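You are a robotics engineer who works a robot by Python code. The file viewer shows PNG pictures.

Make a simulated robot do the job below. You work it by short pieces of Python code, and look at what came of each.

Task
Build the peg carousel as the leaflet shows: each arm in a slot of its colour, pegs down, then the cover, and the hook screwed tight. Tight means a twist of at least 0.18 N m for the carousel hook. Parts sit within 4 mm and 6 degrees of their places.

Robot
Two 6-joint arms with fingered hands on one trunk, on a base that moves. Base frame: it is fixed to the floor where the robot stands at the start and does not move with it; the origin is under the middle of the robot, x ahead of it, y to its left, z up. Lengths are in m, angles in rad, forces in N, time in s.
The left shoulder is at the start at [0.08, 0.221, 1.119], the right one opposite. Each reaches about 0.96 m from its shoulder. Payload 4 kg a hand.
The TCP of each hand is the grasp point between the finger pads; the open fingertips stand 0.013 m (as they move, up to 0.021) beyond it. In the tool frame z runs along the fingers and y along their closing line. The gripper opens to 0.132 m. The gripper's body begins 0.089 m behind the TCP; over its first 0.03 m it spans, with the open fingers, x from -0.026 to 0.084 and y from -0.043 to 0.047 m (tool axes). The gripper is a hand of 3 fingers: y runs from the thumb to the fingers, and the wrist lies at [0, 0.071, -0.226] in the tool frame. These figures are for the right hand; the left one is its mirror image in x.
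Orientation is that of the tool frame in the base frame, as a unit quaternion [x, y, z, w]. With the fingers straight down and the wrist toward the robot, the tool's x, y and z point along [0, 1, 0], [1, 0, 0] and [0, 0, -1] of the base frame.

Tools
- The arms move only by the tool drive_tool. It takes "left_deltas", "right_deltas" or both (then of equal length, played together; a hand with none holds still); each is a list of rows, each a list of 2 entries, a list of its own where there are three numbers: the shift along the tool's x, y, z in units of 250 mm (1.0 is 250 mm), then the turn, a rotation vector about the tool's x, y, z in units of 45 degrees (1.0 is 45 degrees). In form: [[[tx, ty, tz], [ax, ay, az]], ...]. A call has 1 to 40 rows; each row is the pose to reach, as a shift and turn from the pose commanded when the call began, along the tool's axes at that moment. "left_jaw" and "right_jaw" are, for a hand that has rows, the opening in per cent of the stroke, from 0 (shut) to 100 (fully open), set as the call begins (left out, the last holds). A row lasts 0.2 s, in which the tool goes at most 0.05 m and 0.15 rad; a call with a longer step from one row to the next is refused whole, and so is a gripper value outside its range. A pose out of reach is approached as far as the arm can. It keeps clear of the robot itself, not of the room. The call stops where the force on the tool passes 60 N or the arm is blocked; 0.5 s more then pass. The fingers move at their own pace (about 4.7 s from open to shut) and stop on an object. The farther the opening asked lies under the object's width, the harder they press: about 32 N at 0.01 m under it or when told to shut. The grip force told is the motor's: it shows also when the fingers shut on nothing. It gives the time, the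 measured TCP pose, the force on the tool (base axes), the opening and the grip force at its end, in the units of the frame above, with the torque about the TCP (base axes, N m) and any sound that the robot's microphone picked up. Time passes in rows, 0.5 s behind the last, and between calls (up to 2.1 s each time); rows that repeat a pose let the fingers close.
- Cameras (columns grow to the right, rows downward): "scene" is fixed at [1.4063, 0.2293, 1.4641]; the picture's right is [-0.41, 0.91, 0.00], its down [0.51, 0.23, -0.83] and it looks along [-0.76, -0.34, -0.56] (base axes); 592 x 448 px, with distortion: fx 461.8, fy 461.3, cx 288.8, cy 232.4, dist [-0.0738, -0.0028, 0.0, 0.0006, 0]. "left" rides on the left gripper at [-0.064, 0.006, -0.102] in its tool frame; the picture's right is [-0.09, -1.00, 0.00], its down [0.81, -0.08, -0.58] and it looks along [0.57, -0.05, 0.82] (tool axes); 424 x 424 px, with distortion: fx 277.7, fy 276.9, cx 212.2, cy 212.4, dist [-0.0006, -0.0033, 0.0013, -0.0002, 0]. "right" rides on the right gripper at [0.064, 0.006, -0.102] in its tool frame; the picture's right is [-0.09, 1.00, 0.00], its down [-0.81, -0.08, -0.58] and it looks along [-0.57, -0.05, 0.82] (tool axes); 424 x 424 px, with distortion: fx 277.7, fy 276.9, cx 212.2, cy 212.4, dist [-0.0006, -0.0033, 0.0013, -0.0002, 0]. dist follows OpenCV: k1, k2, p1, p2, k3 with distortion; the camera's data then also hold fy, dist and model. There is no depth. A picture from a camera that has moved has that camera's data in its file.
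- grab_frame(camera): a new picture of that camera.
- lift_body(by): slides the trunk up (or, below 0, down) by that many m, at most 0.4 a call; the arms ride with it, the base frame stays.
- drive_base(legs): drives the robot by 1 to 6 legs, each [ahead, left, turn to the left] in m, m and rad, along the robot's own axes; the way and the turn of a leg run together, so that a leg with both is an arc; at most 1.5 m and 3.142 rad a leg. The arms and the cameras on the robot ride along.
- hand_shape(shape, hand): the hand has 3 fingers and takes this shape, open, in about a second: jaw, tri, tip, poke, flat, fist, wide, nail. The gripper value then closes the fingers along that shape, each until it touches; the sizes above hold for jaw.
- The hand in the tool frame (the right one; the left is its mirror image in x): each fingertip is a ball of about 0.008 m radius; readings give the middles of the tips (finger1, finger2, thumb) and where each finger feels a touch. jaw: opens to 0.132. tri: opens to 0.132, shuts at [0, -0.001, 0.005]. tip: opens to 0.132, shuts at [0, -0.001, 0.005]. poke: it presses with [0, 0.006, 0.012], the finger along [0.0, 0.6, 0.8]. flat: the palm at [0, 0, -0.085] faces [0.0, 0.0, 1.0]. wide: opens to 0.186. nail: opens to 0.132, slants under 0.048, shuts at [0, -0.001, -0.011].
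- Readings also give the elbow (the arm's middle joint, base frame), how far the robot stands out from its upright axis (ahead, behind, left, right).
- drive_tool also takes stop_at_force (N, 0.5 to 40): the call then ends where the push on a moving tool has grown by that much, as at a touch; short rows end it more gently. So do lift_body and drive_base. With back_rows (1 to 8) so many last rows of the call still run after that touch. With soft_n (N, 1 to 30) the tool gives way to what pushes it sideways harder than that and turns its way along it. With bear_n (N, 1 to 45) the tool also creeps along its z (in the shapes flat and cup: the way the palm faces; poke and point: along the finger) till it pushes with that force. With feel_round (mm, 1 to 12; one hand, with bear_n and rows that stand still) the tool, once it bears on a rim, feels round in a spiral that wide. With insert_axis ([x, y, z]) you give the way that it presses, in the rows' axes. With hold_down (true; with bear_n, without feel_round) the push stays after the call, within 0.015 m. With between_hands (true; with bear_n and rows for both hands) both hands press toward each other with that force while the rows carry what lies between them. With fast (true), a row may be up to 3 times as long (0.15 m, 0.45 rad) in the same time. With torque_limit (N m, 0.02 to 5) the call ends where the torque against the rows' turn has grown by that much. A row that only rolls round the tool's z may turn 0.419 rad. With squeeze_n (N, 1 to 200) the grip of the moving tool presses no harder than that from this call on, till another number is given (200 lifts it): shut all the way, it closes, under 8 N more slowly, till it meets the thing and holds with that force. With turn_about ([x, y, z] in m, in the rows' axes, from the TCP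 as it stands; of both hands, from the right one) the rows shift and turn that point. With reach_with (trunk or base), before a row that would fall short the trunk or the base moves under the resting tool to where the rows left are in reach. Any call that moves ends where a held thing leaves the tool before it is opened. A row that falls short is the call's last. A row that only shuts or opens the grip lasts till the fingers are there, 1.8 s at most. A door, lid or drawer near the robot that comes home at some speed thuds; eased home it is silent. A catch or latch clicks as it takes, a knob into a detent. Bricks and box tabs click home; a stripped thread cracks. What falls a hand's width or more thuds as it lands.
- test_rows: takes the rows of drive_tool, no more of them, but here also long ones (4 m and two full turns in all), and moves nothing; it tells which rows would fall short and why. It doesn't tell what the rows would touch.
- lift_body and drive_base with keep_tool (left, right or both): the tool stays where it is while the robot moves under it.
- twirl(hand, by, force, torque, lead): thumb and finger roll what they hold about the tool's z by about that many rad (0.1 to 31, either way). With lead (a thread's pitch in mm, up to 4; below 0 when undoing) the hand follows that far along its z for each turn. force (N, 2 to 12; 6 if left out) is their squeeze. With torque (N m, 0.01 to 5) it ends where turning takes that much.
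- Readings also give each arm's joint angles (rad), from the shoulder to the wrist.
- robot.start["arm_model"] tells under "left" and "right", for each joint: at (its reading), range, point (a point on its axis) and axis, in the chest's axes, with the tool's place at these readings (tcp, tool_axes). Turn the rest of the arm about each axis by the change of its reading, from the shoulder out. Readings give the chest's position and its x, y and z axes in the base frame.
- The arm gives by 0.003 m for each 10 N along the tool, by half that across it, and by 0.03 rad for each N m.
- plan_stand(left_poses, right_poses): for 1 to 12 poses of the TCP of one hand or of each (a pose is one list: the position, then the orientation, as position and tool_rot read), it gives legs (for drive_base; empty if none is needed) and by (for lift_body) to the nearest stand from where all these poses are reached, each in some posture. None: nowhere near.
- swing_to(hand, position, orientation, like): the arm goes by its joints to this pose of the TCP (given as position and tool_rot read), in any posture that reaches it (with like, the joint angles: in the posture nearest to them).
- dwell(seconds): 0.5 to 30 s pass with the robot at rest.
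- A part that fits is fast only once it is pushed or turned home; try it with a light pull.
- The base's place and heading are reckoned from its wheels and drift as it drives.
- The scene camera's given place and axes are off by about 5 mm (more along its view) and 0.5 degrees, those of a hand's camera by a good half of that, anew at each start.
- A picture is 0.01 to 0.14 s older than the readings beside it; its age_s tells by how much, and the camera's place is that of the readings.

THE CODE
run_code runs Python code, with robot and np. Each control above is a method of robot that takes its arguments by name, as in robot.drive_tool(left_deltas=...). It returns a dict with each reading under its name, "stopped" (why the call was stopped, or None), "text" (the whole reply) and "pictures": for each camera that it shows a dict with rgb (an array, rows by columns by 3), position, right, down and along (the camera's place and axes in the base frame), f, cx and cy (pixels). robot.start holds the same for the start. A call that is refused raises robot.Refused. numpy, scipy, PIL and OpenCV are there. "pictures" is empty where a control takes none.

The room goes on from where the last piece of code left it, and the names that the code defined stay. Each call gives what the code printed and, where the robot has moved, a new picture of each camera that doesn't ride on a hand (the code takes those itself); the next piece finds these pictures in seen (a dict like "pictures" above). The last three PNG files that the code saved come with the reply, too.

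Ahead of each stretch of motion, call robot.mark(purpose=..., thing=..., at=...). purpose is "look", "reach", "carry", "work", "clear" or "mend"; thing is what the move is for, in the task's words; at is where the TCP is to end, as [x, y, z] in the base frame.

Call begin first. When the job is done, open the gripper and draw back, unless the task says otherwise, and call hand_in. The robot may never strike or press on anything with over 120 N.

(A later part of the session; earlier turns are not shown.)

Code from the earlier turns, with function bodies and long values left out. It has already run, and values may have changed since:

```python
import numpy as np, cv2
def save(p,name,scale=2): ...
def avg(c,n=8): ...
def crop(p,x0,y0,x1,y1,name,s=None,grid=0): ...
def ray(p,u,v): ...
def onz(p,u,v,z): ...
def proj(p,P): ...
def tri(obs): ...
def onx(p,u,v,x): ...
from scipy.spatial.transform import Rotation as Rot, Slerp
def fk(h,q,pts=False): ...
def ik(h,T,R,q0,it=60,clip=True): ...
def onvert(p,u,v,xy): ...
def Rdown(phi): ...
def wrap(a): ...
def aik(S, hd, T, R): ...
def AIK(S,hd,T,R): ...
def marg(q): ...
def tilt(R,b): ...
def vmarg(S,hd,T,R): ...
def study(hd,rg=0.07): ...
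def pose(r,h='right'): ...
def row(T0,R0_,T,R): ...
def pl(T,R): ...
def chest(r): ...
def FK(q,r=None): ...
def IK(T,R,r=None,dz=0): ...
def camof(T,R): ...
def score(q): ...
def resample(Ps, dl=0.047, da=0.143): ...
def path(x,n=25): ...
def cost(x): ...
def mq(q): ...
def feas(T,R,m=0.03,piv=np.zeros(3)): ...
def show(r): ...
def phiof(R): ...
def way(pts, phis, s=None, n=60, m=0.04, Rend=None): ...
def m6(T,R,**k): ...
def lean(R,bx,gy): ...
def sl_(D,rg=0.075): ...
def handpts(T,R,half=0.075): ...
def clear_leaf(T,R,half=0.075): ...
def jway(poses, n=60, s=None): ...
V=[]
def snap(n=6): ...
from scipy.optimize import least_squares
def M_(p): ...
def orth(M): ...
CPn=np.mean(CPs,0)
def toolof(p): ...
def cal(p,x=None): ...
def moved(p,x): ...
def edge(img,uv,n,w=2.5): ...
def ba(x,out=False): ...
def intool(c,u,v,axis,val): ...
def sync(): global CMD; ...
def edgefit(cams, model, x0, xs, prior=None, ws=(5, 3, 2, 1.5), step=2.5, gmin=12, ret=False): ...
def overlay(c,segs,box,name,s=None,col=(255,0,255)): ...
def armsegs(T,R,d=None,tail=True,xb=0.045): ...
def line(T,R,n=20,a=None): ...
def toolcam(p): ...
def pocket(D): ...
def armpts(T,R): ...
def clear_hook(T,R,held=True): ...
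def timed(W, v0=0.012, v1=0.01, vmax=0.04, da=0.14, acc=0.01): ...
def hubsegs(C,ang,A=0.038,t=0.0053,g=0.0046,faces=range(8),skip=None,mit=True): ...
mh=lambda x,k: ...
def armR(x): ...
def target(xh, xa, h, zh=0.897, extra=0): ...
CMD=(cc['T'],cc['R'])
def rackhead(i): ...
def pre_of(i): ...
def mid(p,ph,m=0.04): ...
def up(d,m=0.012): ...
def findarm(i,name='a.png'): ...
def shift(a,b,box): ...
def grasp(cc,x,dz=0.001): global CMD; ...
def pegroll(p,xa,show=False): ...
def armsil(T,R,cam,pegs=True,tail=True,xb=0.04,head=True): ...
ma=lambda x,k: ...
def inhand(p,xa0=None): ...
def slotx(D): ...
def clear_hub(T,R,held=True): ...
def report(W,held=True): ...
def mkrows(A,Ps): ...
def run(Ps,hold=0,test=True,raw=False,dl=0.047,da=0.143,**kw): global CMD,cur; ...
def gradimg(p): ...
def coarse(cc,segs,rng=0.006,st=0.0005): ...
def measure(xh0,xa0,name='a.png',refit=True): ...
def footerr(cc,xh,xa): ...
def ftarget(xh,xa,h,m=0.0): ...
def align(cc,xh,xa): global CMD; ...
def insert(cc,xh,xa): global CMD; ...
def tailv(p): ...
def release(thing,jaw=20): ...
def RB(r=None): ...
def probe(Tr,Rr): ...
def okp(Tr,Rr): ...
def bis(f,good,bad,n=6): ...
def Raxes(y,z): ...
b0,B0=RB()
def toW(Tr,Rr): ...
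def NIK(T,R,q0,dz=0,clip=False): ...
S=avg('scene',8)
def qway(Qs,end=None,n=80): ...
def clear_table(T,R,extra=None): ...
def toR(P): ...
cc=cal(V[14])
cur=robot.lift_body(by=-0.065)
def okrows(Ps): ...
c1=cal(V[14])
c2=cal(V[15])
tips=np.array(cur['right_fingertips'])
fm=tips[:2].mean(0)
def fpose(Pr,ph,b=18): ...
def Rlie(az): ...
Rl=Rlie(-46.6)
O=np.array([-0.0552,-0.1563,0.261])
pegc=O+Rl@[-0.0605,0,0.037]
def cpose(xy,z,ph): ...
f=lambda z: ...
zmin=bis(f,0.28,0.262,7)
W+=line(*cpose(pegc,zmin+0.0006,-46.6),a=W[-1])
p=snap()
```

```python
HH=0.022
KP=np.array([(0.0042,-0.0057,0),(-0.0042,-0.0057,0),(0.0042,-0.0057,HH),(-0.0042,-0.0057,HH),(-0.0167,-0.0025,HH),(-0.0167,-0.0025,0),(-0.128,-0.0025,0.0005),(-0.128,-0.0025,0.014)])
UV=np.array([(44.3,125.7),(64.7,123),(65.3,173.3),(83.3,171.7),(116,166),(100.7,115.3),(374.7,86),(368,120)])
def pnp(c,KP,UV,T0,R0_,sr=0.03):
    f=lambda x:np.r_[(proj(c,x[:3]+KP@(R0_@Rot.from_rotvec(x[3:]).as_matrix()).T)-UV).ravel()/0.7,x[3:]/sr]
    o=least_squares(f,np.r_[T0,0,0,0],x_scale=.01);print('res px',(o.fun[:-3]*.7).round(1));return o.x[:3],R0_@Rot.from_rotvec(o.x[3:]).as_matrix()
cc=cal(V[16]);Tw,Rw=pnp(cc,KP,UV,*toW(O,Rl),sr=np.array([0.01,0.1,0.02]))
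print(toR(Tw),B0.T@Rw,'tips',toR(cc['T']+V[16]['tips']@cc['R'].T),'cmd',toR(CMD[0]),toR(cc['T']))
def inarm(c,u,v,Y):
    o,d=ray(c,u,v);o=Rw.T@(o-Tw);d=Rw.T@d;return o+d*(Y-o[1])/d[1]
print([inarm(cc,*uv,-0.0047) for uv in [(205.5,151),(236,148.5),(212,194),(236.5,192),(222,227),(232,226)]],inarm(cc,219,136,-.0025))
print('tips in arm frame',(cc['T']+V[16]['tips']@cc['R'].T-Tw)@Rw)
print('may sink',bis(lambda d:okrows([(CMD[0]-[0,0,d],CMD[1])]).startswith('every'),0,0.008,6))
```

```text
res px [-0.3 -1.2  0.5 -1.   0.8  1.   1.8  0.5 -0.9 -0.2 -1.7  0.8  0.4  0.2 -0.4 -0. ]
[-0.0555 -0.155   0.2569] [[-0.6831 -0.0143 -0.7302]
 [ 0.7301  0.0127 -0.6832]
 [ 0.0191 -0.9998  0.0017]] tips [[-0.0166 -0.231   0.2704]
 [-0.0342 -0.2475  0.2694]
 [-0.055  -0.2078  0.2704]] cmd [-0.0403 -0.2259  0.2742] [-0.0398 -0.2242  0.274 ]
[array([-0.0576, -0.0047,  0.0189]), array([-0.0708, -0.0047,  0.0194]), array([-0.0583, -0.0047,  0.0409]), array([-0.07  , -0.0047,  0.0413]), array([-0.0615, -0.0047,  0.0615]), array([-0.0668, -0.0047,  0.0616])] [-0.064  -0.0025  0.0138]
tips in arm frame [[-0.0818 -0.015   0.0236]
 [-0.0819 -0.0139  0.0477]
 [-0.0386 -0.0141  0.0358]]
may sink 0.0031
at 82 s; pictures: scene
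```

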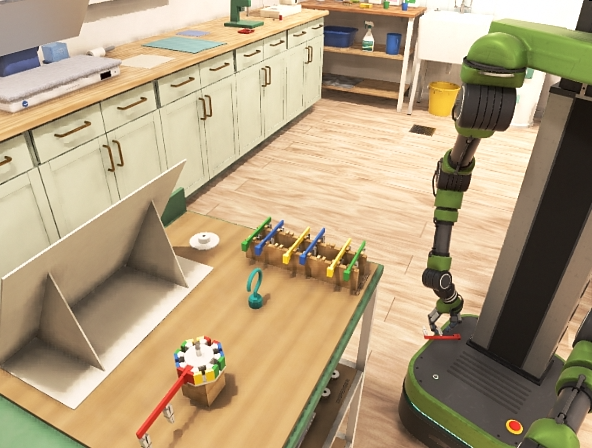

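```python
c3=cal(V[16])
for a,b,c_ in [((243.2,96),(211,132),UV[0]),((256,95.3),(228.7,131.3),UV[1]),((256.3,128.3),(231.3,173.3),UV[3]),((244.5,129),(215.3,172.7),UV[2]),((277,93),(257.5,128.7),UV[5])]:
    print(toR(tri([(c2,*b),(c3,*c_)])[0]),toR(tri([(c1,*a),(c3,*c_)])[0]))
T1=CMD[0]+Rw[:,0]*-0.004;T1[2]=CMD[0][2]
d=bis(lambda d:okrows([(T1-[0,0,d],CMD[1])]).startswith('every'),0,0.008,7);print(d)
run([(T1-[0,0,d-0.0002],CMD[1])],raw=True,right_jaw=14)
run([CMD],raw=True,hold=2,right_jaw=3,squeeze_n=4,test=False);print(cur['right_fingertips'])
p=snap();crop(p,0,0,424,424,'a.png',s=3,grid=20)
print('may sink',bis(lambda d:okrows([(CMD[0]-[0,0,d],CMD[1])]).startswith('every'),0,0.008,6))
```

```text
[-0.0562 -0.1537  0.2683] [-0.0581 -0.1529  0.2641]
[-0.0496 -0.1597  0.2699] [-0.0522 -0.1588  0.2647]
[-0.064  -0.1732  0.2711] [-0.0682 -0.173   0.2641]
[-0.0706 -0.1676  0.2691] [-0.0744 -0.1672  0.2629]
[-0.0413 -0.1685  0.266 ] [-0.044  -0.168   0.2587]
0.0008
t 82.3 stop None T [0.1047 0.2443 0.2747] phi -67.38 z [ 0.0157 -0.0377 -0.9992] F [0.4, 0.3, 0.9] M [0.0, -0.02, 0.05] open 0.0209 grip 4.7 q [-0.578, -0.75, 0.0, 1.269, 0.89, -0.883, 0.682] chest z 1.1189
    right joints allow a turn about the tool's z of : [1.92, -0.873]
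t 83.7 stop None T [0.105  0.2444 0.275 ] phi -67.38 z [ 0.0161 -0.0396 -0.9991] F [0.3, -0.8, 1.5] M [-0.02, 0.02, -0.03] open 0.0032 grip 0.1 q [-0.576, -0.752, 0.0, 1.271, 0.89, -0.883, 0.682] chest z 1.1189
    left_mean force : [-0.15, -0.08, -0.08]
    right_mean force : [-0.11, 0.05, 0.45]
    right_touch : [[0.0117, 0.0061, 0.0112], None, [-0.0002, -0.0052, 0.0103]]
    right joints allow a turn about the tool's z of : [1.92, -0.873]
[[0.0124, 0.0112, 0.0061], [-0.0121, 0.0106, 0.0065], [-0.0007, -0.0116, 0.0038]]
view 17
may sink 0.0035
at 84 s; pictures: scene, a.png
```

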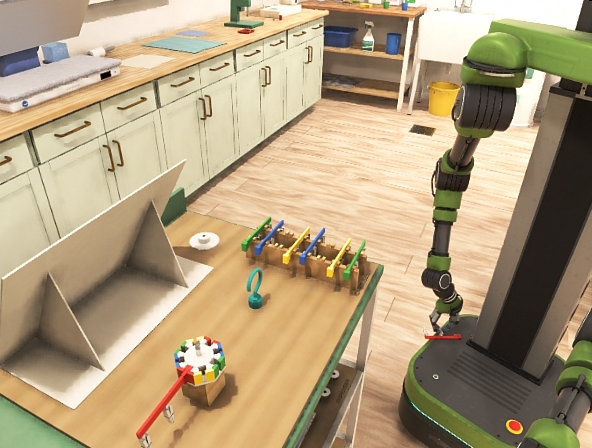

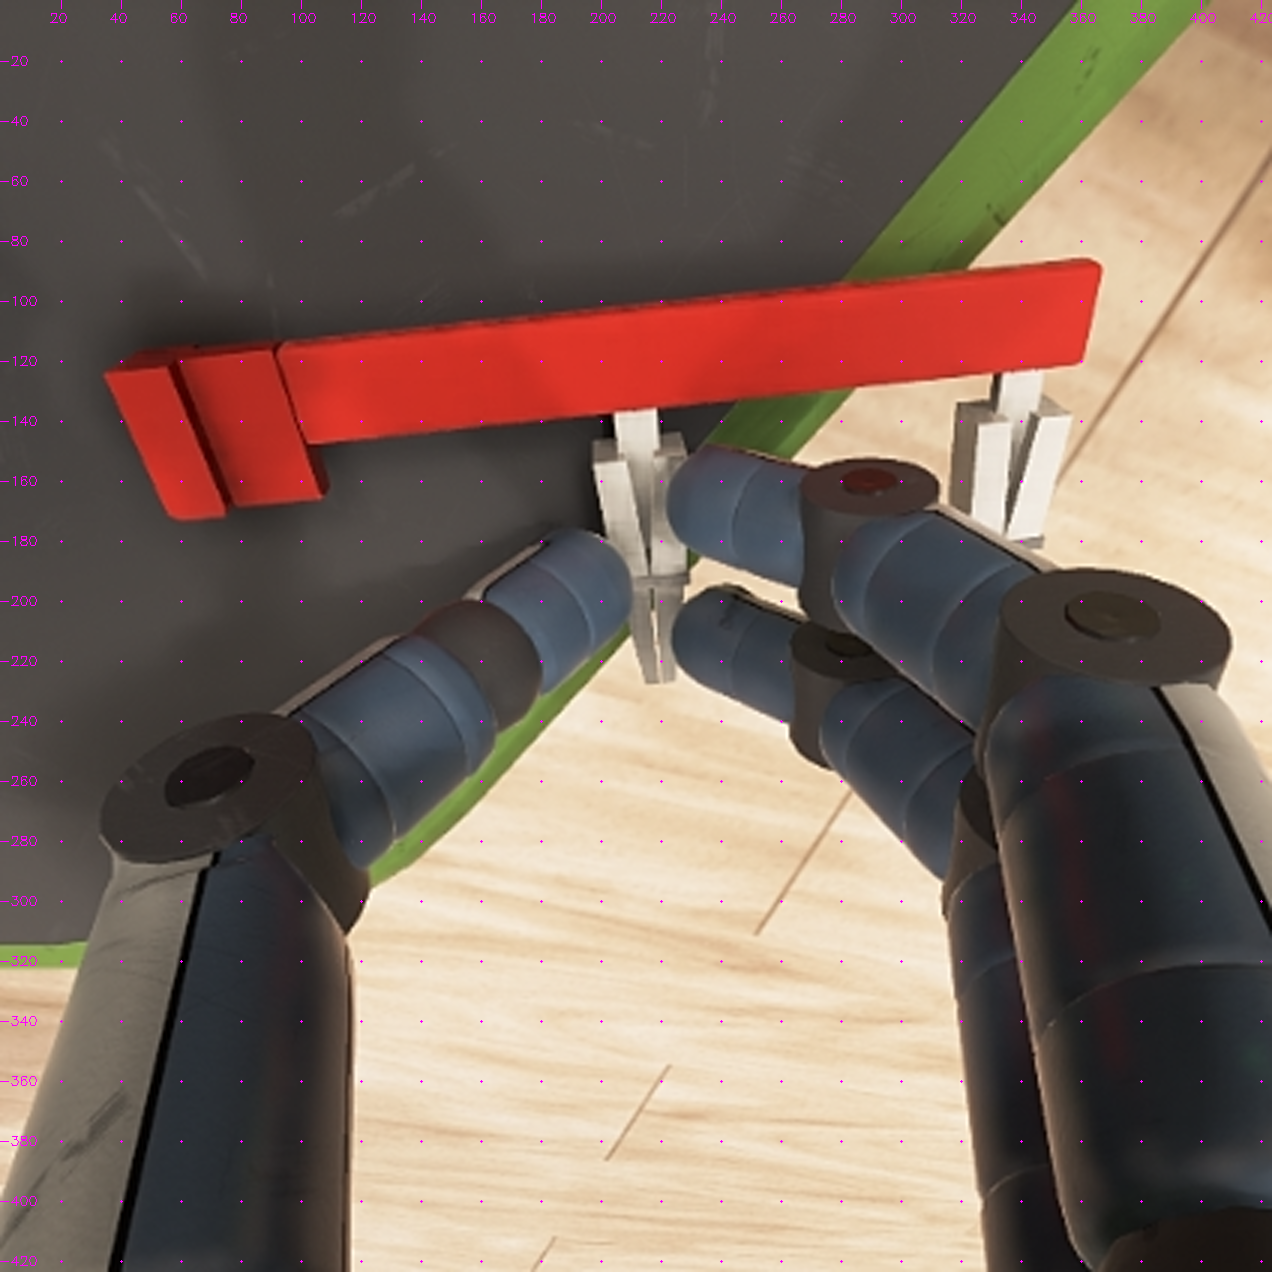

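```python
run([CMD],raw=True,right_jaw=0,squeeze_n=4,test=False);print(cur['right_fingertips'])
# arm pose (robot frame) and goal
Ta=toR(Tw);Ra_=Rlie(-46.9)
Gp=0.314*np.array([np.cos(np.radians(-110)),np.sin(np.radians(-110)),0]);Gp[2]=Ta[2]
Rb_=Rlie(-120);Tb=Gp-Rb_@[-0.099,0,0.007]
rel=(Ra_.T@(toR(CMD[0])-Ta),Ra_.T@B0.T@CMD[1])
end=toW(Tb+Rb_@rel[0]+[0,0,0.0003],Rb_@rel[1]);print(toR(end[0]),'com r',np.linalg.norm((Tb+Rb_@[-0.065,0,0.0175])[:2]))
Ps=line(*end,n=16);print(okrows(Ps))
run(Ps[:6],raw=True)
p=snap();crop(p,0,0,424,424,'a.png',s=3,grid=20)
```

```text
t 84.1 stop None T [0.1049 0.2444 0.275 ] phi -67.38 z [ 0.0157 -0.0377 -0.9992] F [0.9, -1.3, 2.8] M [0.03, 0.03, 0.0] open 0.0036 grip 4.1 q [-0.576, -0.752, 0.0, 1.271, 0.89, -0.883, 0.682] chest z 1.1189
    left_mean force : [0.23, -0.59, -0.02]
    right_mean force : [0.21, 0.13, 1.24]
    right_touch : [[0.0125, 0.0057, 0.0114], [-0.0111, 0.0044, 0.0112], [0.0002, -0.0056, 0.01]]
    right joints allow a turn about the tool's z of : [1.92, -0.873]
[[0.0114, 0.0096, 0.0049], [-0.0119, 0.0091, 0.0049], [0.0, -0.0099, 0.0044]]
[-0.1173 -0.2514  0.2739] com r 0.27872853957596017
every row is in reach
right fingertips at the last pose, as now bent (base frame): [[0.023, 0.234, 0.271], [0.008, 0.253, 0.271], [0.03, 0.256, 0.271]]
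t 85.9 stop None T [0.0752 0.246  0.275 ] phi -94.93 z [-0.0059 -0.0438 -0.999 ] F [0.3, -0.1, 1.4] M [0.0, 0.0, 0.02] open 0.0011 grip 4.2 q [-0.501, -0.813, 0.0, 1.208, 1.276, -0.668, 0.649] chest z 1.1189
    right_touch : [[0.0112, 0.003, 0.0109], None, [0.0001, -0.0032, 0.0095]]
    right joints allow a turn about the tool's z of : [1.396, -1.396]
view 18
at 86 s; pictures: scene, a.png
```

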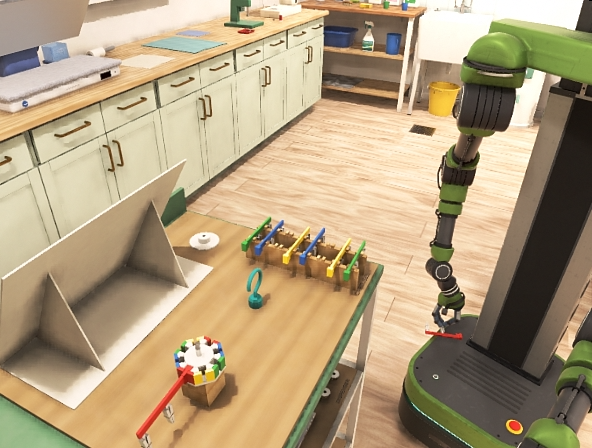

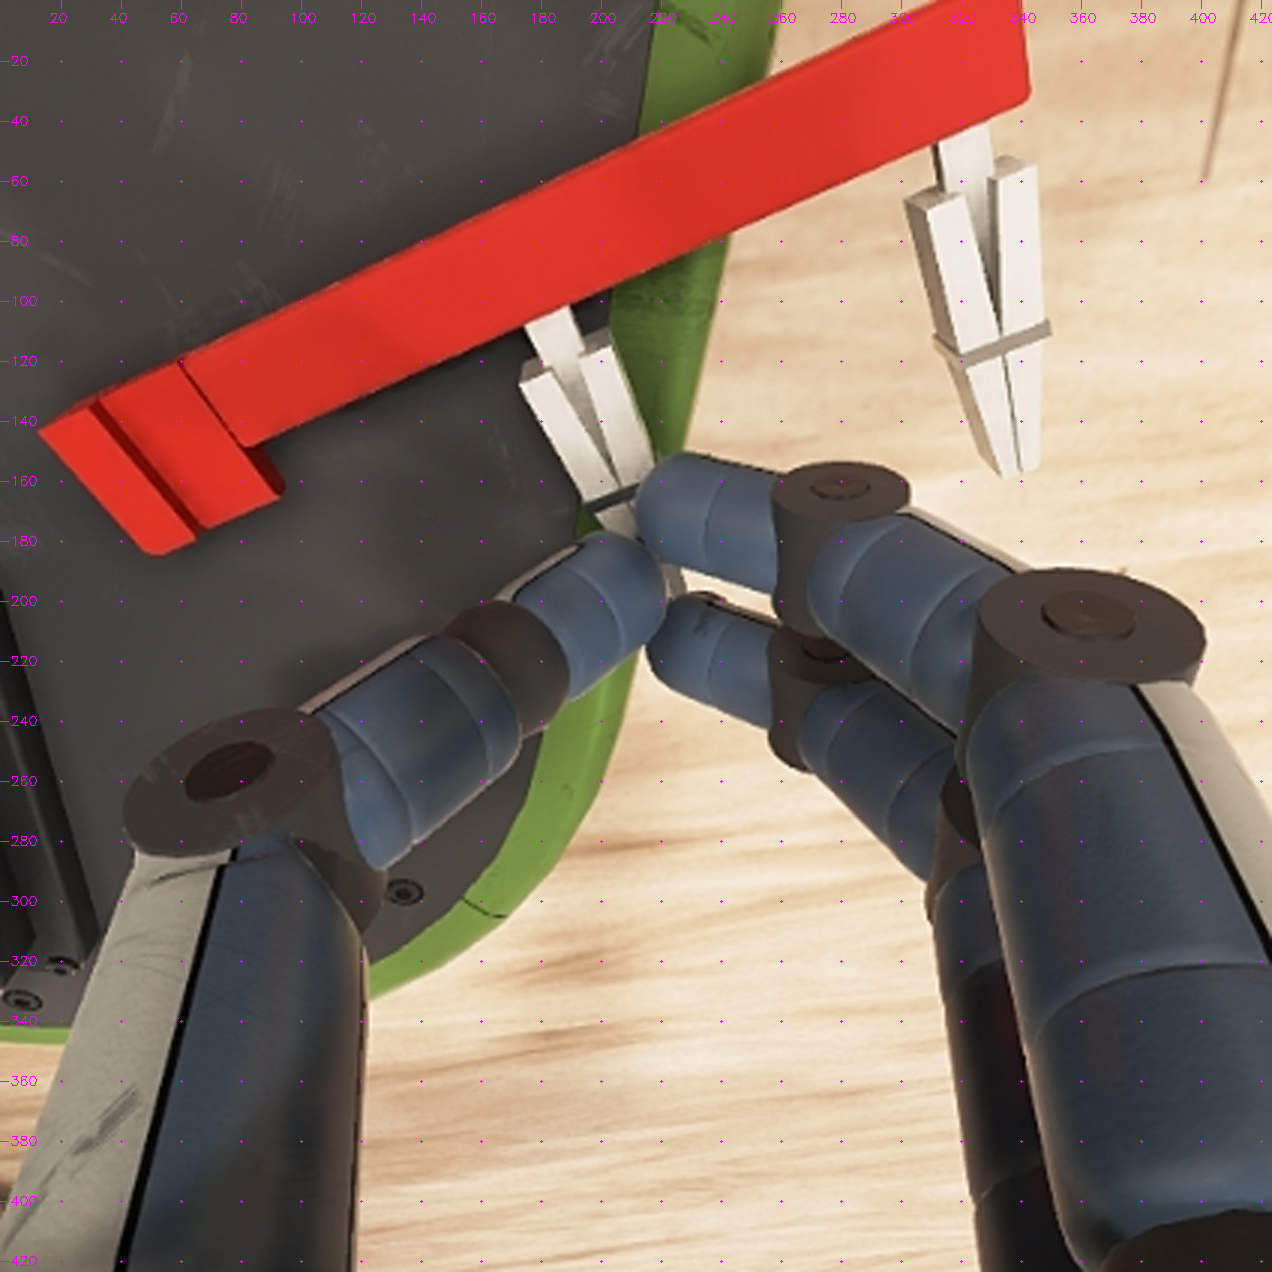

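```python
def planefit(c,KP,UV,x0):
    # arm lying on the base: x, y, z, azimuth of the tail direction (robot frame)
    def f(x):
        T,R=toW(x[:3],Rlie(np.degrees(x[3]))@Rot.from_rotvec([0,0,-0.012]).as_matrix());return np.r_[(proj(c,T+np.array(KP)@R.T)-np.array(UV)).ravel(),(x[2]-0.257)/0.002]
    o=least_squares(f,x0,x_scale=.01);x=o.x;R=Rlie(np.degrees(x[3]));com=x[:3]+R@[-0.065,0,0.0175];g=x[:3]+R@[-0.099,0,0.007]
    print('res',o.fun.round(1),'\n pose',x[:3],np.degrees(x[3]).round(1),'com',com[:2],np.linalg.norm(com[:2]).round(4),'grip r',np.linalg.norm(g[:2]).round(4),'az',np.degrees(np.arctan2(g[1],g[0])).round(1));return x
cc=cal(V[18])
xl=planefit(cc,KP[[0,1,2,3,4,5,7]],[(12.7,143),(29.3,135.3),(49.5,185.7),(65.5,179.3),(93.5,165.5),(59.7,119.7),(343.5,33)],[-0.055,-0.155,0.257,np.radians(-60)])
Rl=Rlie(np.degrees(xl[3]));print('tips in arm',(toR(cc['T']+V[18]['tips']@cc['R'].T)-xl[:3])@Rl)
zt_=toR(CMD[0])[2];print(zt_)
TH=np.array([0,-0.0178,0.0035])
def tpose(Ta,az,lead,gap=0):
    R=tilt(Rdown(az-lead),-2.5);P_=Ta+Rlie(az)@[-0.0642+0.0122+gap,0,0.024];T=P_-R@TH;T[2]=zt_;return toW(T,R)
az0=np.degrees(xl[3]);com=xl[:3]+Rl@[-0.065,0,0.0175]
W=line(*tpose(xl[:3],az0,22,0.003))
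azs=np.linspace(az0,-108,30);c_=com.copy()
for k,az in enumerate(azs):
    c_=c_-Rlie(az)[:,0]*0.022/30;W.append(tpose(c_-Rlie(az)@[-0.065,0,0.0175],az,min(36,22+3*k),max(0,0.003-0.001*k)))
print(c_,np.linalg.norm(c_[:2]))
Ps=timed(W,v0=0.005,v1=0.005,acc=0.002,vmax=0.008,da=0.08);print(len(Ps),okrows(Ps))
q=np.array(cur['right_joint angles'])
for w in Ps[::4]+Ps[-1:]:q=NIK(*w,q)[0];print(q)
```

```text
res [ 0.1 -0.3  0.3 -0.7  1.   0.4  0.7  0.  -1.1  0.3 -0.9  0.1 -0.   0.1  0.8] 
 pose [-0.0577 -0.1522  0.2585] -57.6 com [-0.0377 -0.2165] 0.2197 grip r 0.2398 az -92.5
tips in arm [[-0.0745 -0.013   0.0426]
 [-0.0661 -0.0129  0.065 ]
 [-0.0586 -0.0141  0.0502]]
0.27373050258001014
[-0.035  -0.2375  0.2585] 0.24009987544670872
19 every row is in reach
right fingertips at the last pose, as now bent (base frame): [[0.087, 0.23, 0.271], [0.082, 0.253, 0.271], [0.096, 0.245, 0.273]]
[-0.517  -0.8055  0.      1.2078  1.2898 -0.6603  0.6698]
[-0.49   -0.7988  0.      1.217   1.3884 -0.6048  0.7198]
[-0.4349 -0.8157  0.      1.192   1.6782 -0.5069  0.648 ]
[-0.3692 -0.8269  0.      1.171   2.0049 -0.4343  0.5306]
[-0.2917 -0.8349  0.      1.1528  2.3645 -0.3888  0.3711]
[-0.2605 -0.8371  0.      1.147   2.5042 -0.3782  0.305 ]
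at 86 s; pictures: scene
```

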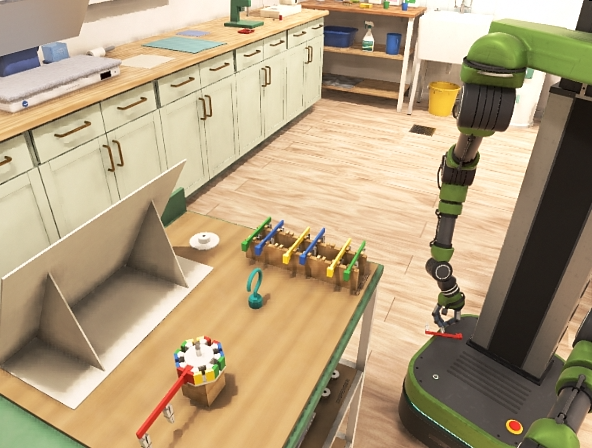

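```python
W=line(*tpose(xl[:3],az0,22,0.003));c_=com.copy()
for k,az in enumerate(azs):
    c_=c_-Rlie(az)[:,0]*0.032/30;W.append(tpose(c_-Rlie(az)@[-0.065,0,0.0175],az,min(36,22+3*k),max(0,0.003-0.001*k)))
Ps=[CMD]+timed(W,v0=0.005,v1=0.005,acc=0.002,vmax=0.008,da=0.08)
run(Ps,raw=True,right_jaw=13);print(cur['right_fingertips'])
p=snap();crop(p,0,0,424,424,'a.png',s=3,grid=20)
```

```text
t 91.2 stop None T [0.0884 0.2342 0.2747] phi -164.73 z [-0.0413 -0.0112 -0.9991] F [0.1, 0.2, 3.3] M [0.02, -0.02, 0.06] open 0.0176 grip 3.0 q [-0.295, -0.841, 0.0, 1.143, 2.585, -0.382, 0.258] chest z 1.119
    right_touch : [None, [-0.0147, 0.0122, 0.0124], [0.0029, -0.0136, 0.0091]]
    right joints allow a turn about the tool's z of : [0.175, -2.793]
[[0.0124, 0.0132, 0.0038], [-0.0129, 0.0158, 0.0044], [-0.0003, -0.0149, 0.0033]]
view 19
at 91 s; pictures: scene, a.png
```

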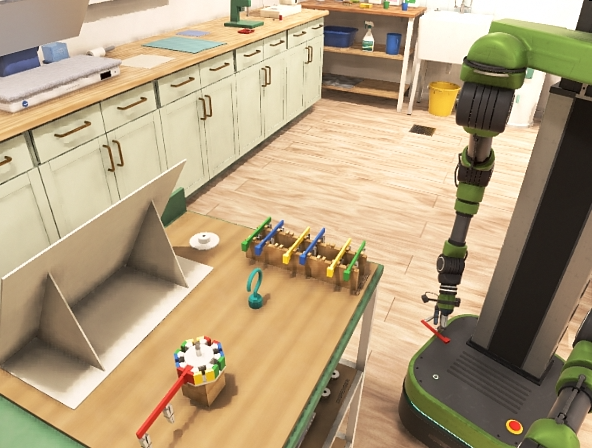

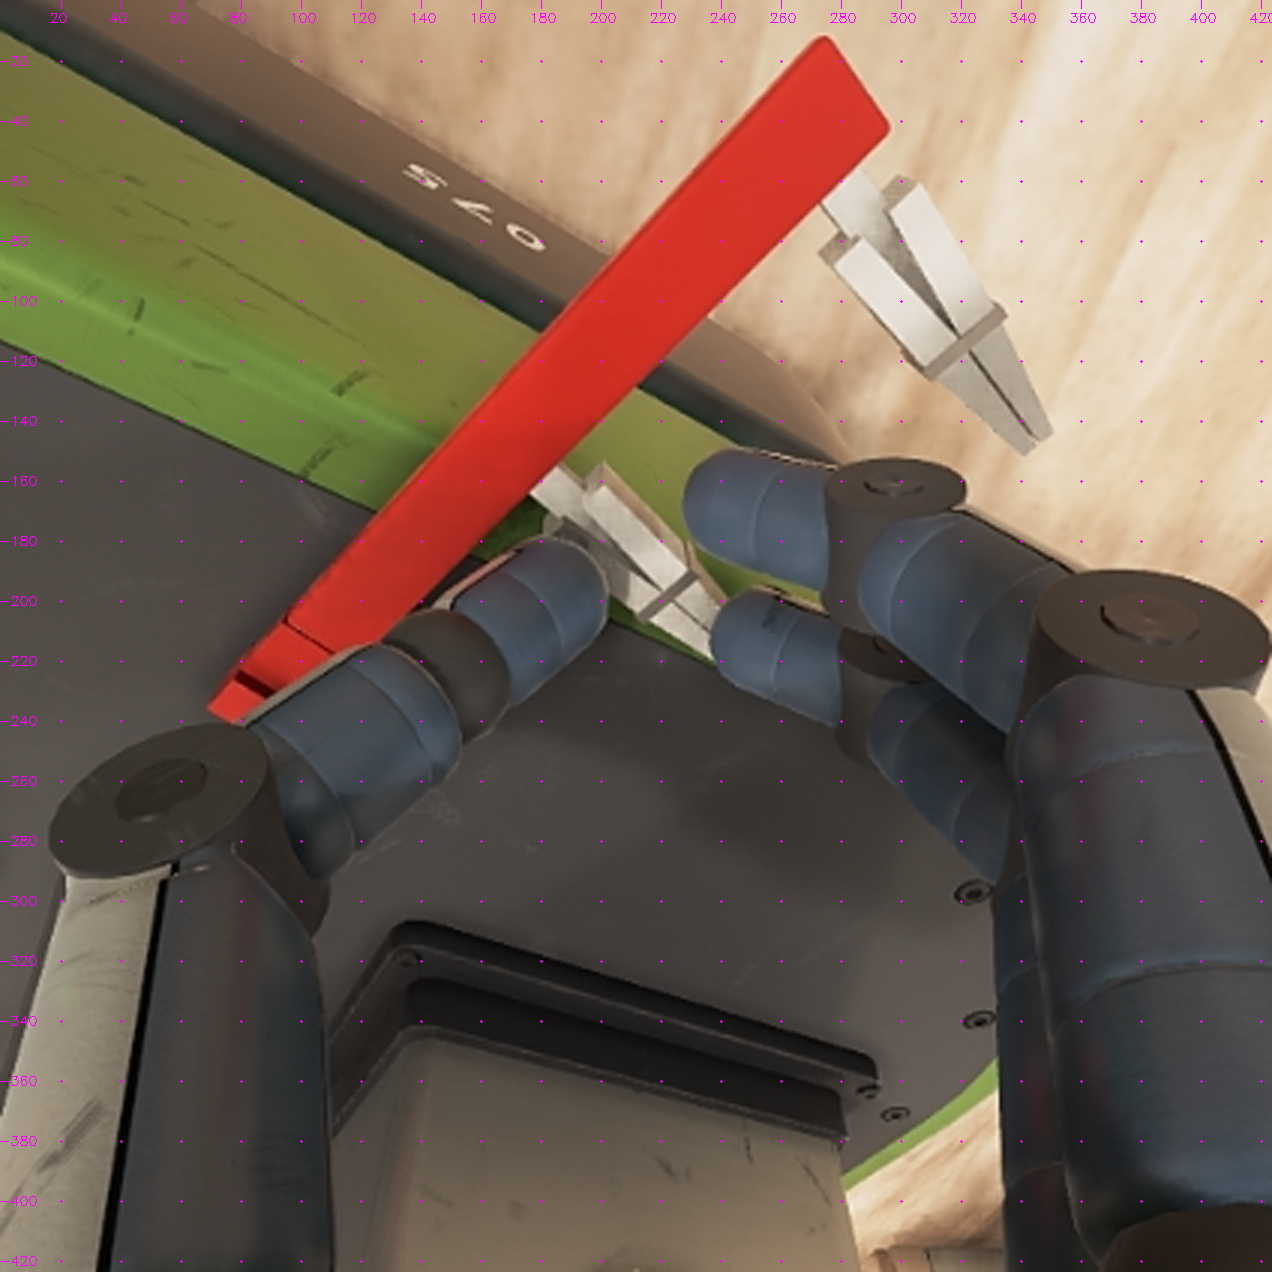

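```python
cc=cal(V[19])
xl=planefit(cc,KP[[0,1,5,6,7]],[(68.3,236),(77,226),(95,206),(274.3,10),(296.5,42)],[-0.0,-0.19,0.257,np.radians(-105)])
az0=np.degrees(xl[3]);Rl=Rlie(az0);print('tips in arm',(toR(cc['T']+V[19]['tips']@cc['R'].T)-xl[:3])@Rl)
for s in (0.02,0.03,0.035,0.04):
    Ta=xl[:3]-Rl[:,0]*s;print(s,np.linalg.norm((Ta+Rl@[-0.065,0,0.0175])[:2]),np.linalg.norm((Ta+Rl@[-0.099,0,0.007])[:2]))
Rs=np.stack([-Rl[:,0],-Rl[:,1],Rl[:,2]],1)
print('side grip least distance along the bar',bis(lambda g:okp(xl[:3]+Rl@[-g,0,0.003],Rs),0.17,0.106))
```

```text
res [ 0.7 -0.7  0.7 -0.3 -1.5  0.8 -0.3 -0.2  0.3  0.3  0.7] 
 pose [-0.0006 -0.1838  0.2584] -104.8 com [-0.0341 -0.2422] 0.2445 grip r 0.2796 az -96.7
tips in arm [[-0.086  -0.0138  0.0329]
 [-0.072  -0.0133  0.0541]
 [-0.0562 -0.0131  0.0249]]
0.02 0.26441275389013175 0.2994340256833694
0.03 0.27435468364903626 0.3093495171441974
0.035 0.27932720320506277 0.31430927089022964
0.04 0.28430068670434494 0.31927028013541664
side grip least distance along the bar 0.107
at 91 s; pictures: scene
```

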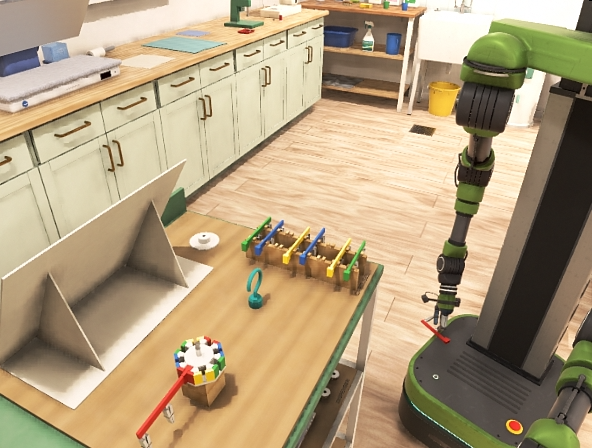

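```python
def okp(Tr,Rr):
    t=probe(Tr,Rr);return 'no clear posture' not in t and (('in reach with the trunk moved' in t) or ('another posture' in t) or t.startswith('every'))
for g in (0.11,0.125,0.13,0.135,0.14,0.15): print(g,np.linalg.norm((xl[:3]+Rl@[-g,0,0.003])[:2]).round(4),probe(xl[:3]+Rl@[-g,0,0.003],Rs)[:260])
```

```text
0.11 0.2911 right hand would fall short: row 1 (row 1: the arm would meet the robot's body; short by 0.051 m and 1.658 rad; no clear posture reaches the last pose from here; it does with the base 0.071 m ahead and 0.071 to the left and the trunk moved by -0.15; with reach
0.125 0.3059 right hand would fall short: row 1 (row 1: the arm would meet the robot's body; short by 0.063 m and 1.658 rad; no clear posture reaches the last pose from here; it does with the base 0.1 m ahead and 0.0 to the left and the trunk moved by -0.15; with reach_wit
0.13 0.3109 right hand would fall short: row 1 (row 1: the arm would meet the robot's body; short by 0.067 m and 1.658 rad; the last pose is in reach with the trunk moved by -0.15 m; with reach_with the robot looks for a place from which the rows are in reach)
0.135 0.3158 right hand would fall short: row 1 (row 1: the arm would meet the robot's body; short by 0.071 m and 1.658 rad; the last pose is in reach with the trunk moved by -0.15 m; with reach_with the robot looks for a place from which the rows are in reach)
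0.14 0.3208 right hand would fall short: row 1 (row 1: the arm would meet the robot's body; short by 0.075 m and 1.658 rad; the last pose is in reach with the trunk moved by -0.15 m; with reach_with the robot looks for a place from which the rows are in reach)
0.15 0.3307 right hand would fall short: row 1 (row 1: the arm would meet the robot's body; short by 0.084 m and 1.658 rad; the last pose is in reach with the trunk moved by -0.15 m; with reach_with the robot looks for a place from which the rows are in reach)
at 91 s; pictures: scene
```

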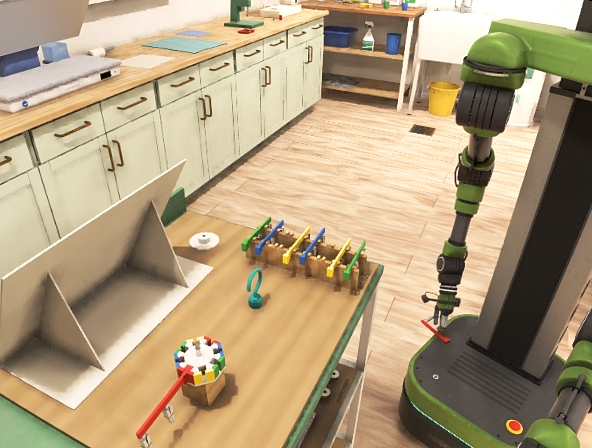

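```python
d=B0@(-Rl[:,0]*0.028)
run([CMD]+timed(line(CMD[0]+d,CMD[1]),v0=0.004,v1=0.003,acc=0.002,vmax=0.007),raw=True,right_jaw=17)
p=snap();crop(p,0,0,424,424,'a.png',s=3,grid=20)
```

```text
t 93.4 stop None T [0.0727 0.2112 0.2743] phi -164.63 z [-0.0401 -0.0097 -0.9991] F [0.6, 1.0, 0.1] M [0.01, -0.01, -0.02] open 0.0219 grip 0.1 q [-0.41, -0.85, 0.0, 1.112, 2.806, -0.403, 0.138] chest z 1.1189
    right joints allow a turn about the tool's z of : [0.0, -3.316]
view 20
at 93 s; pictures: scene, a.png
```

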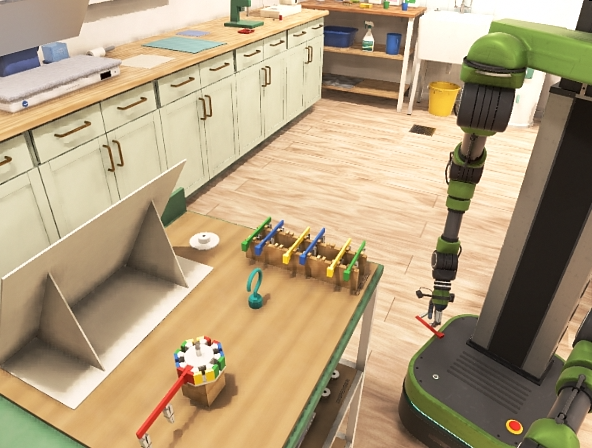

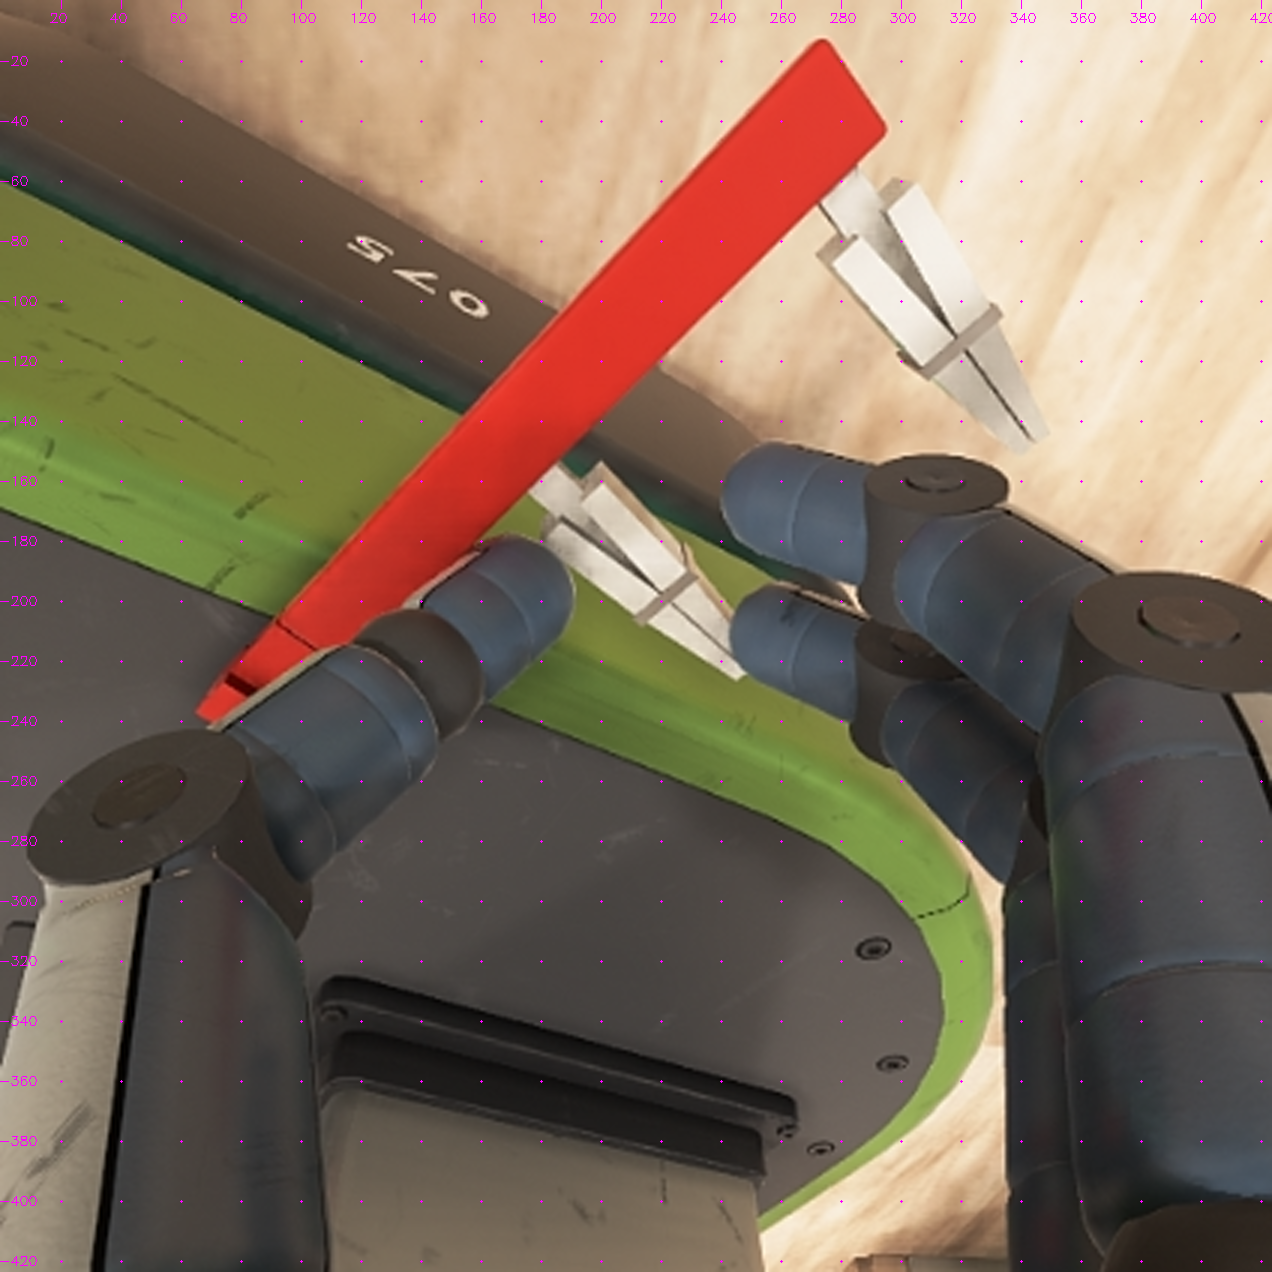

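```python
cc=cal(V[20])
xl=planefit(cc,KP[[0,1,5,6,7]],[(64.3,237),(73.3,226.7),(91.7,206.3),(273.7,11),(295.7,42.7)],xl)
az0=np.degrees(xl[3]);Rl=Rlie(az0);Rs=np.stack([-Rl[:,0],-Rl[:,1],Rl[:,2]],1)
preS=xl[:3]+Rl@[-0.107,0,-0.028];preS[2]=0.2565
qs=IK(*toW(preS,Rs),dz=-0.15);print(qs)
qc=NIK(*CMD,cur['right_joint angles'])[0]
q1_=NIK(CMD[0]+[0,0,0.03],CMD[1],qc)[0]
q2_=np.array([-0.1,-0.72,0,1.6,1.2,-0.8,0.0])
W=qway([q1_,q2_,qs]);print(min(clear_table(*w) for w in W))
for T,R in W[::6]:print(toR(T),B0.T@R[:,2],toR(T+R@[0,.071,-.226]))
Ps=timed(W,v0=0.008,acc=0.008,da=0.13);print(len(Ps),okrows(Ps))
```

```text
res [ 0.9 -1.   0.8 -0.4 -1.5  1.1 -0.4 -0.6  0.3  0.7  1.2] 
 pose [-0.0062 -0.2091  0.2594] -105.3 com [-0.0402 -0.2672] 0.2702 grip r 0.3053 az -97.3
[ 0.8622 -0.1375  0.      0.9377 -0.4442 -1.5797  2.7256]
0.1183101048752365
[-0.0608 -0.2716  0.2787] [-0.0437 -0.0253 -0.9987] [-0.1087 -0.3069  0.508 ]
[-0.0547 -0.269   0.3045] [-0.0296 -0.025  -0.9993] [-0.1052 -0.3053  0.533 ]
[ 0.0163 -0.2359  0.3231] [ 0.1561 -0.0218 -0.9875] [-0.0667 -0.2832  0.5399]
[ 0.1019 -0.1903  0.354 ] [ 0.4181  0.0025 -0.9084] [-0.0187 -0.2557  0.5471]
[ 0.1741 -0.1466  0.3872] [ 0.6307  0.0722 -0.7727] [ 0.0323 -0.2337  0.5558]
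[ 0.2203 -0.1217  0.4026] [ 0.7232  0.1475 -0.6747] [ 0.0784 -0.2222  0.5635]
[ 0.2445 -0.1216  0.3953] [ 0.7233  0.1686 -0.6697] [ 0.1129 -0.2202  0.5658]
[ 0.2554 -0.1455  0.3713] [ 0.6564  0.1029 -0.7474] [ 0.1432 -0.2249  0.5642]
[ 0.251  -0.1934  0.3403] [ 0.5113 -0.0599 -0.8574] [ 0.1707 -0.2362  0.559 ]
[ 0.2241 -0.2577  0.315 ] [ 0.2536 -0.2817 -0.9254] [ 0.1943 -0.2542  0.55  ]
[ 0.1711 -0.3209  0.3079] [-0.1279 -0.4647 -0.8762] [ 0.2124 -0.2784  0.5373]
[ 0.1004 -0.3605  0.3254] [-0.5659 -0.4788 -0.6712] [ 0.2231 -0.3078  0.5211]
[ 0.0342 -0.3608  0.3622] [-0.9042 -0.2434 -0.3511] [ 0.2244 -0.3404  0.502 ]
[-0.0034 -0.3258  0.4012] [-0.9818  0.1858 -0.0406] [ 0.2147 -0.3728  0.4811]
Traceback (most recent call last):
  File "code71", line 12, in <module>
    Ps=timed(W,v0=0.008,acc=0.008,da=0.13);print(len(Ps),okrows(Ps))
                                                         ~~~~~~^^^^
  File "code60", line 9, in okrows
    def okrows(Ps): return robot.test_rows(right_deltas=mkrows(CMD,Ps))['text']
                           ~~~~~~~~~~~~~~~^^^^^^^^^^^^^^^^^^^^^^^^^^^^^
Refused: the rows must be a list of 1 to 40 entries
at 93 s; pictures: none, as the robot has not moved
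```

```python
def flipq(q):
    q=np.array(q,float);q[4]=wrap(q[4]+np.pi);q[5]*=-1;q[6]=wrap(q[6]+np.pi);return q
qp=flipq(qs);print(qp)
q1_=NIK(CMD[0]+[0,0,0.06],CMD[1],qc)[0]
for s in np.linspace(0,1,11):
    T,R=FK(q1_+s*(qp-q1_));print(toR(T),B0.T@R[:,2],toR(T+R@CPn),toR(T+R@[0,.071,-.226]))
```

```text
[ 0.8622 -0.1375  0.      0.9377  2.6974  1.5797 -0.4159]
[-0.0574 -0.2702  0.3337] [-0.0353 -0.0256 -0.9991] [-0.0219 -0.3226  0.4358] [-0.1068 -0.3061  0.5626]
[-0.0484 -0.2747  0.3068] [-0.1156 -0.1657 -0.9794] [-0.0105 -0.3154  0.4133] [-0.0831 -0.2714  0.5411]
[-0.0424 -0.2805  0.2882] [-0.2323 -0.2731 -0.9335] [ 0.0022 -0.3115  0.3954] [-0.0522 -0.2441  0.5221]
[-0.0389 -0.2861  0.278 ] [-0.3732 -0.3385 -0.8638] [ 0.0155 -0.3109  0.3821] [-0.0156 -0.2256  0.5058]
[-0.037  -0.2909  0.2758] [-0.5242 -0.3568 -0.7733] [ 0.0291 -0.314   0.3735] [ 0.0245 -0.217   0.4923]
[-0.0354 -0.2944  0.2814] [-0.6707 -0.3279 -0.6654] [ 0.0422 -0.3206  0.3693] [ 0.0659 -0.2191  0.4819]
[-0.033  -0.297   0.2943] [-0.7992 -0.2561 -0.5439] [ 0.0542 -0.331   0.3696] [ 0.1063 -0.2319  0.4745]
[-0.0291 -0.2994  0.3138] [-0.8985 -0.1495 -0.4129] [ 0.0642 -0.3451  0.3741] [ 0.1432 -0.2553  0.4703]
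[-0.0231 -0.3028  0.3395] [-0.961  -0.0191 -0.2762] [ 0.0716 -0.3625  0.383 ] [ 0.1744 -0.2883  0.4694]
[-0.0153 -0.3086  0.3706] [-0.9829  0.1229 -0.1376] [ 0.0756 -0.383   0.3959] [ 0.1979 -0.3298  0.4719]
[-0.0062 -0.318   0.4065] [-0.9645  0.2642 -0.0006] [ 0.0754 -0.406   0.413 ] [ 0.2117 -0.3779  0.4776]
at 93 s; pictures: none, as the robot has not moved
```

```python
q1_=NIK(CMD[0]+[0,0,0.115],CMD[1],qc)[0]
zm=min(FK(q1_+s*(qp-q1_))[0][2] for s in np.linspace(0,1,21));print(q1_,zm);assert zm>0.30
run(timed(line(CMD[0]+[0,0,0.115],CMD[1]),v0=0.006,v1=0.02),raw=True,right_jaw=21)
S=avg('scene',4);crop(S,390,280,480,370,'c.png',grid=10)
def swing(T,R,q):
    global cur,CMD
    cur=robot.swing_to(hand='right',position=list(map(float,T)),orientation=list(map(float,Rot.from_matrix(R).as_quat())),like=list(map(float,q)));show(cur);CMD=(np.array(T),R)
T,R=toW(preS+[0,0,0.15],Rs);swing(T,R,qp)
assert not cur['stopped']
cur=robot.lift_body(by=-0.15);show(cur);sync()
p=snap();crop(p,0,0,424,424,'a.png',s=3,grid=20)
```

```text
[-0.4284 -1.1681  0.      1.6582  2.4604 -0.1951  0.5117] 0.30524204932829546
right hand would fall short: row 6 (row 6: joint 2 at its end (1 is at the shoulder); short by 0.004 m and 0.0 rad; the last pose is in reach with the trunk moved by 0.05 m; with reach_with the robot looks for a place from which the rows are in reach)
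right fingertips at the last pose, as now bent (base frame): [[0.057, 0.194, 0.386], [0.051, 0.217, 0.386], [0.091, 0.216, 0.385]]
Traceback (most recent call last):
  File "code73", line 4, in <module>
    run(timed(line(CMD[0]+[0,0,0.115],CMD[1]),v0=0.006,v1=0.02),raw=True,right_jaw=21)
    ~~~^^^^^^^^^^^^^^^^^^^^^^^^^^^^^^^^^^^^^^^^^^^^^^^^^^^^^^^^^^^^^^^^^^^^^^^^^^^^^^^
  File "code48", line 20, in run
    if not t.startswith('every'):print(t);raise RuntimeError('short')
                                          ^^^^^^^^^^^^^^^^^^^^^^^^^^^
RuntimeError: short
at 93 s; pictures: scene
```

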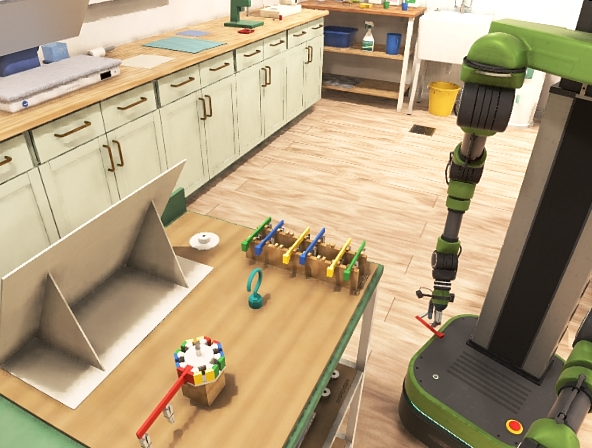

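```python
top=CMD[0]+[0,0,0.125]+B0@[0.03,0,0]
q1_=NIK(top,CMD[1],qc)[0]
zm=min(FK(q1_+s*(qp-q1_))[0][2] for s in np.linspace(0,1,21));print(q1_,zm);assert zm>0.30
W=line(CMD[0]+[0,0,0.025],CMD[1]);W+=line(top,CMD[1],a=W[-1])
run(timed(W,v0=0.006,v1=0.02),raw=True,right_jaw=21)
def swing(T,R,q):
    global cur,CMD
    cur=robot.swing_to(hand='right',position=list(map(float,T)),orientation=list(map(float,Rot.from_matrix(R).as_quat())),like=list(map(float,q)));show(cur);CMD=(np.array(T),R)
T,R=toW(preS+[0,0,0.15],Rs);swing(T,R,qp)
assert not cur['stopped']
cur=robot.lift_body(by=-0.15);show(cur);sync()
p=snap();crop(p,0,0,424,424,'a.png',s=3,grid=20)
```

```text
[-0.4992 -1.163   0.      1.7356  2.3273 -0.1098  0.708 ] 0.31570284095875256
t 95.3 stop None T [0.1019 0.2012 0.3972] phi -164.72 z [-0.0429 -0.01   -0.999 ] F [0.4, 0.5, -0.5] M [-0.01, -0.02, -0.01] open 0.0273 grip 0.0 q [-0.483, -1.159, 0.0, 1.73, 2.286, -0.115, 0.738] chest z 1.12
    right joints allow a turn about the tool's z of : [0.0, -3.142]
t 99.2 stop None T [0.1013 0.1461 0.4057] phi 0.53 z [-0.8109  0.5852  0.0025] F [1.3, -0.6, -0.1] M [0.06, -0.05, -0.01] open 0.0273 grip 0.2 q [0.876, -0.138, 0.0, 0.934, 2.684, 1.569, -0.422] chest z 1.1206
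t 101.4 stop None T [0.102  0.1453 0.257 ] phi 8.62 z [-0.8101  0.5862  0.0032] F [-0.9, 0.3, 0.3] M [0.03, -0.02, 0.06] open 0.0273 grip 0.0 q [0.878, -0.143, 0.0, 0.948, 2.684, 1.576, -0.424] chest z 0.9691
view 21
at 101 s; pictures: scene, a.png
```

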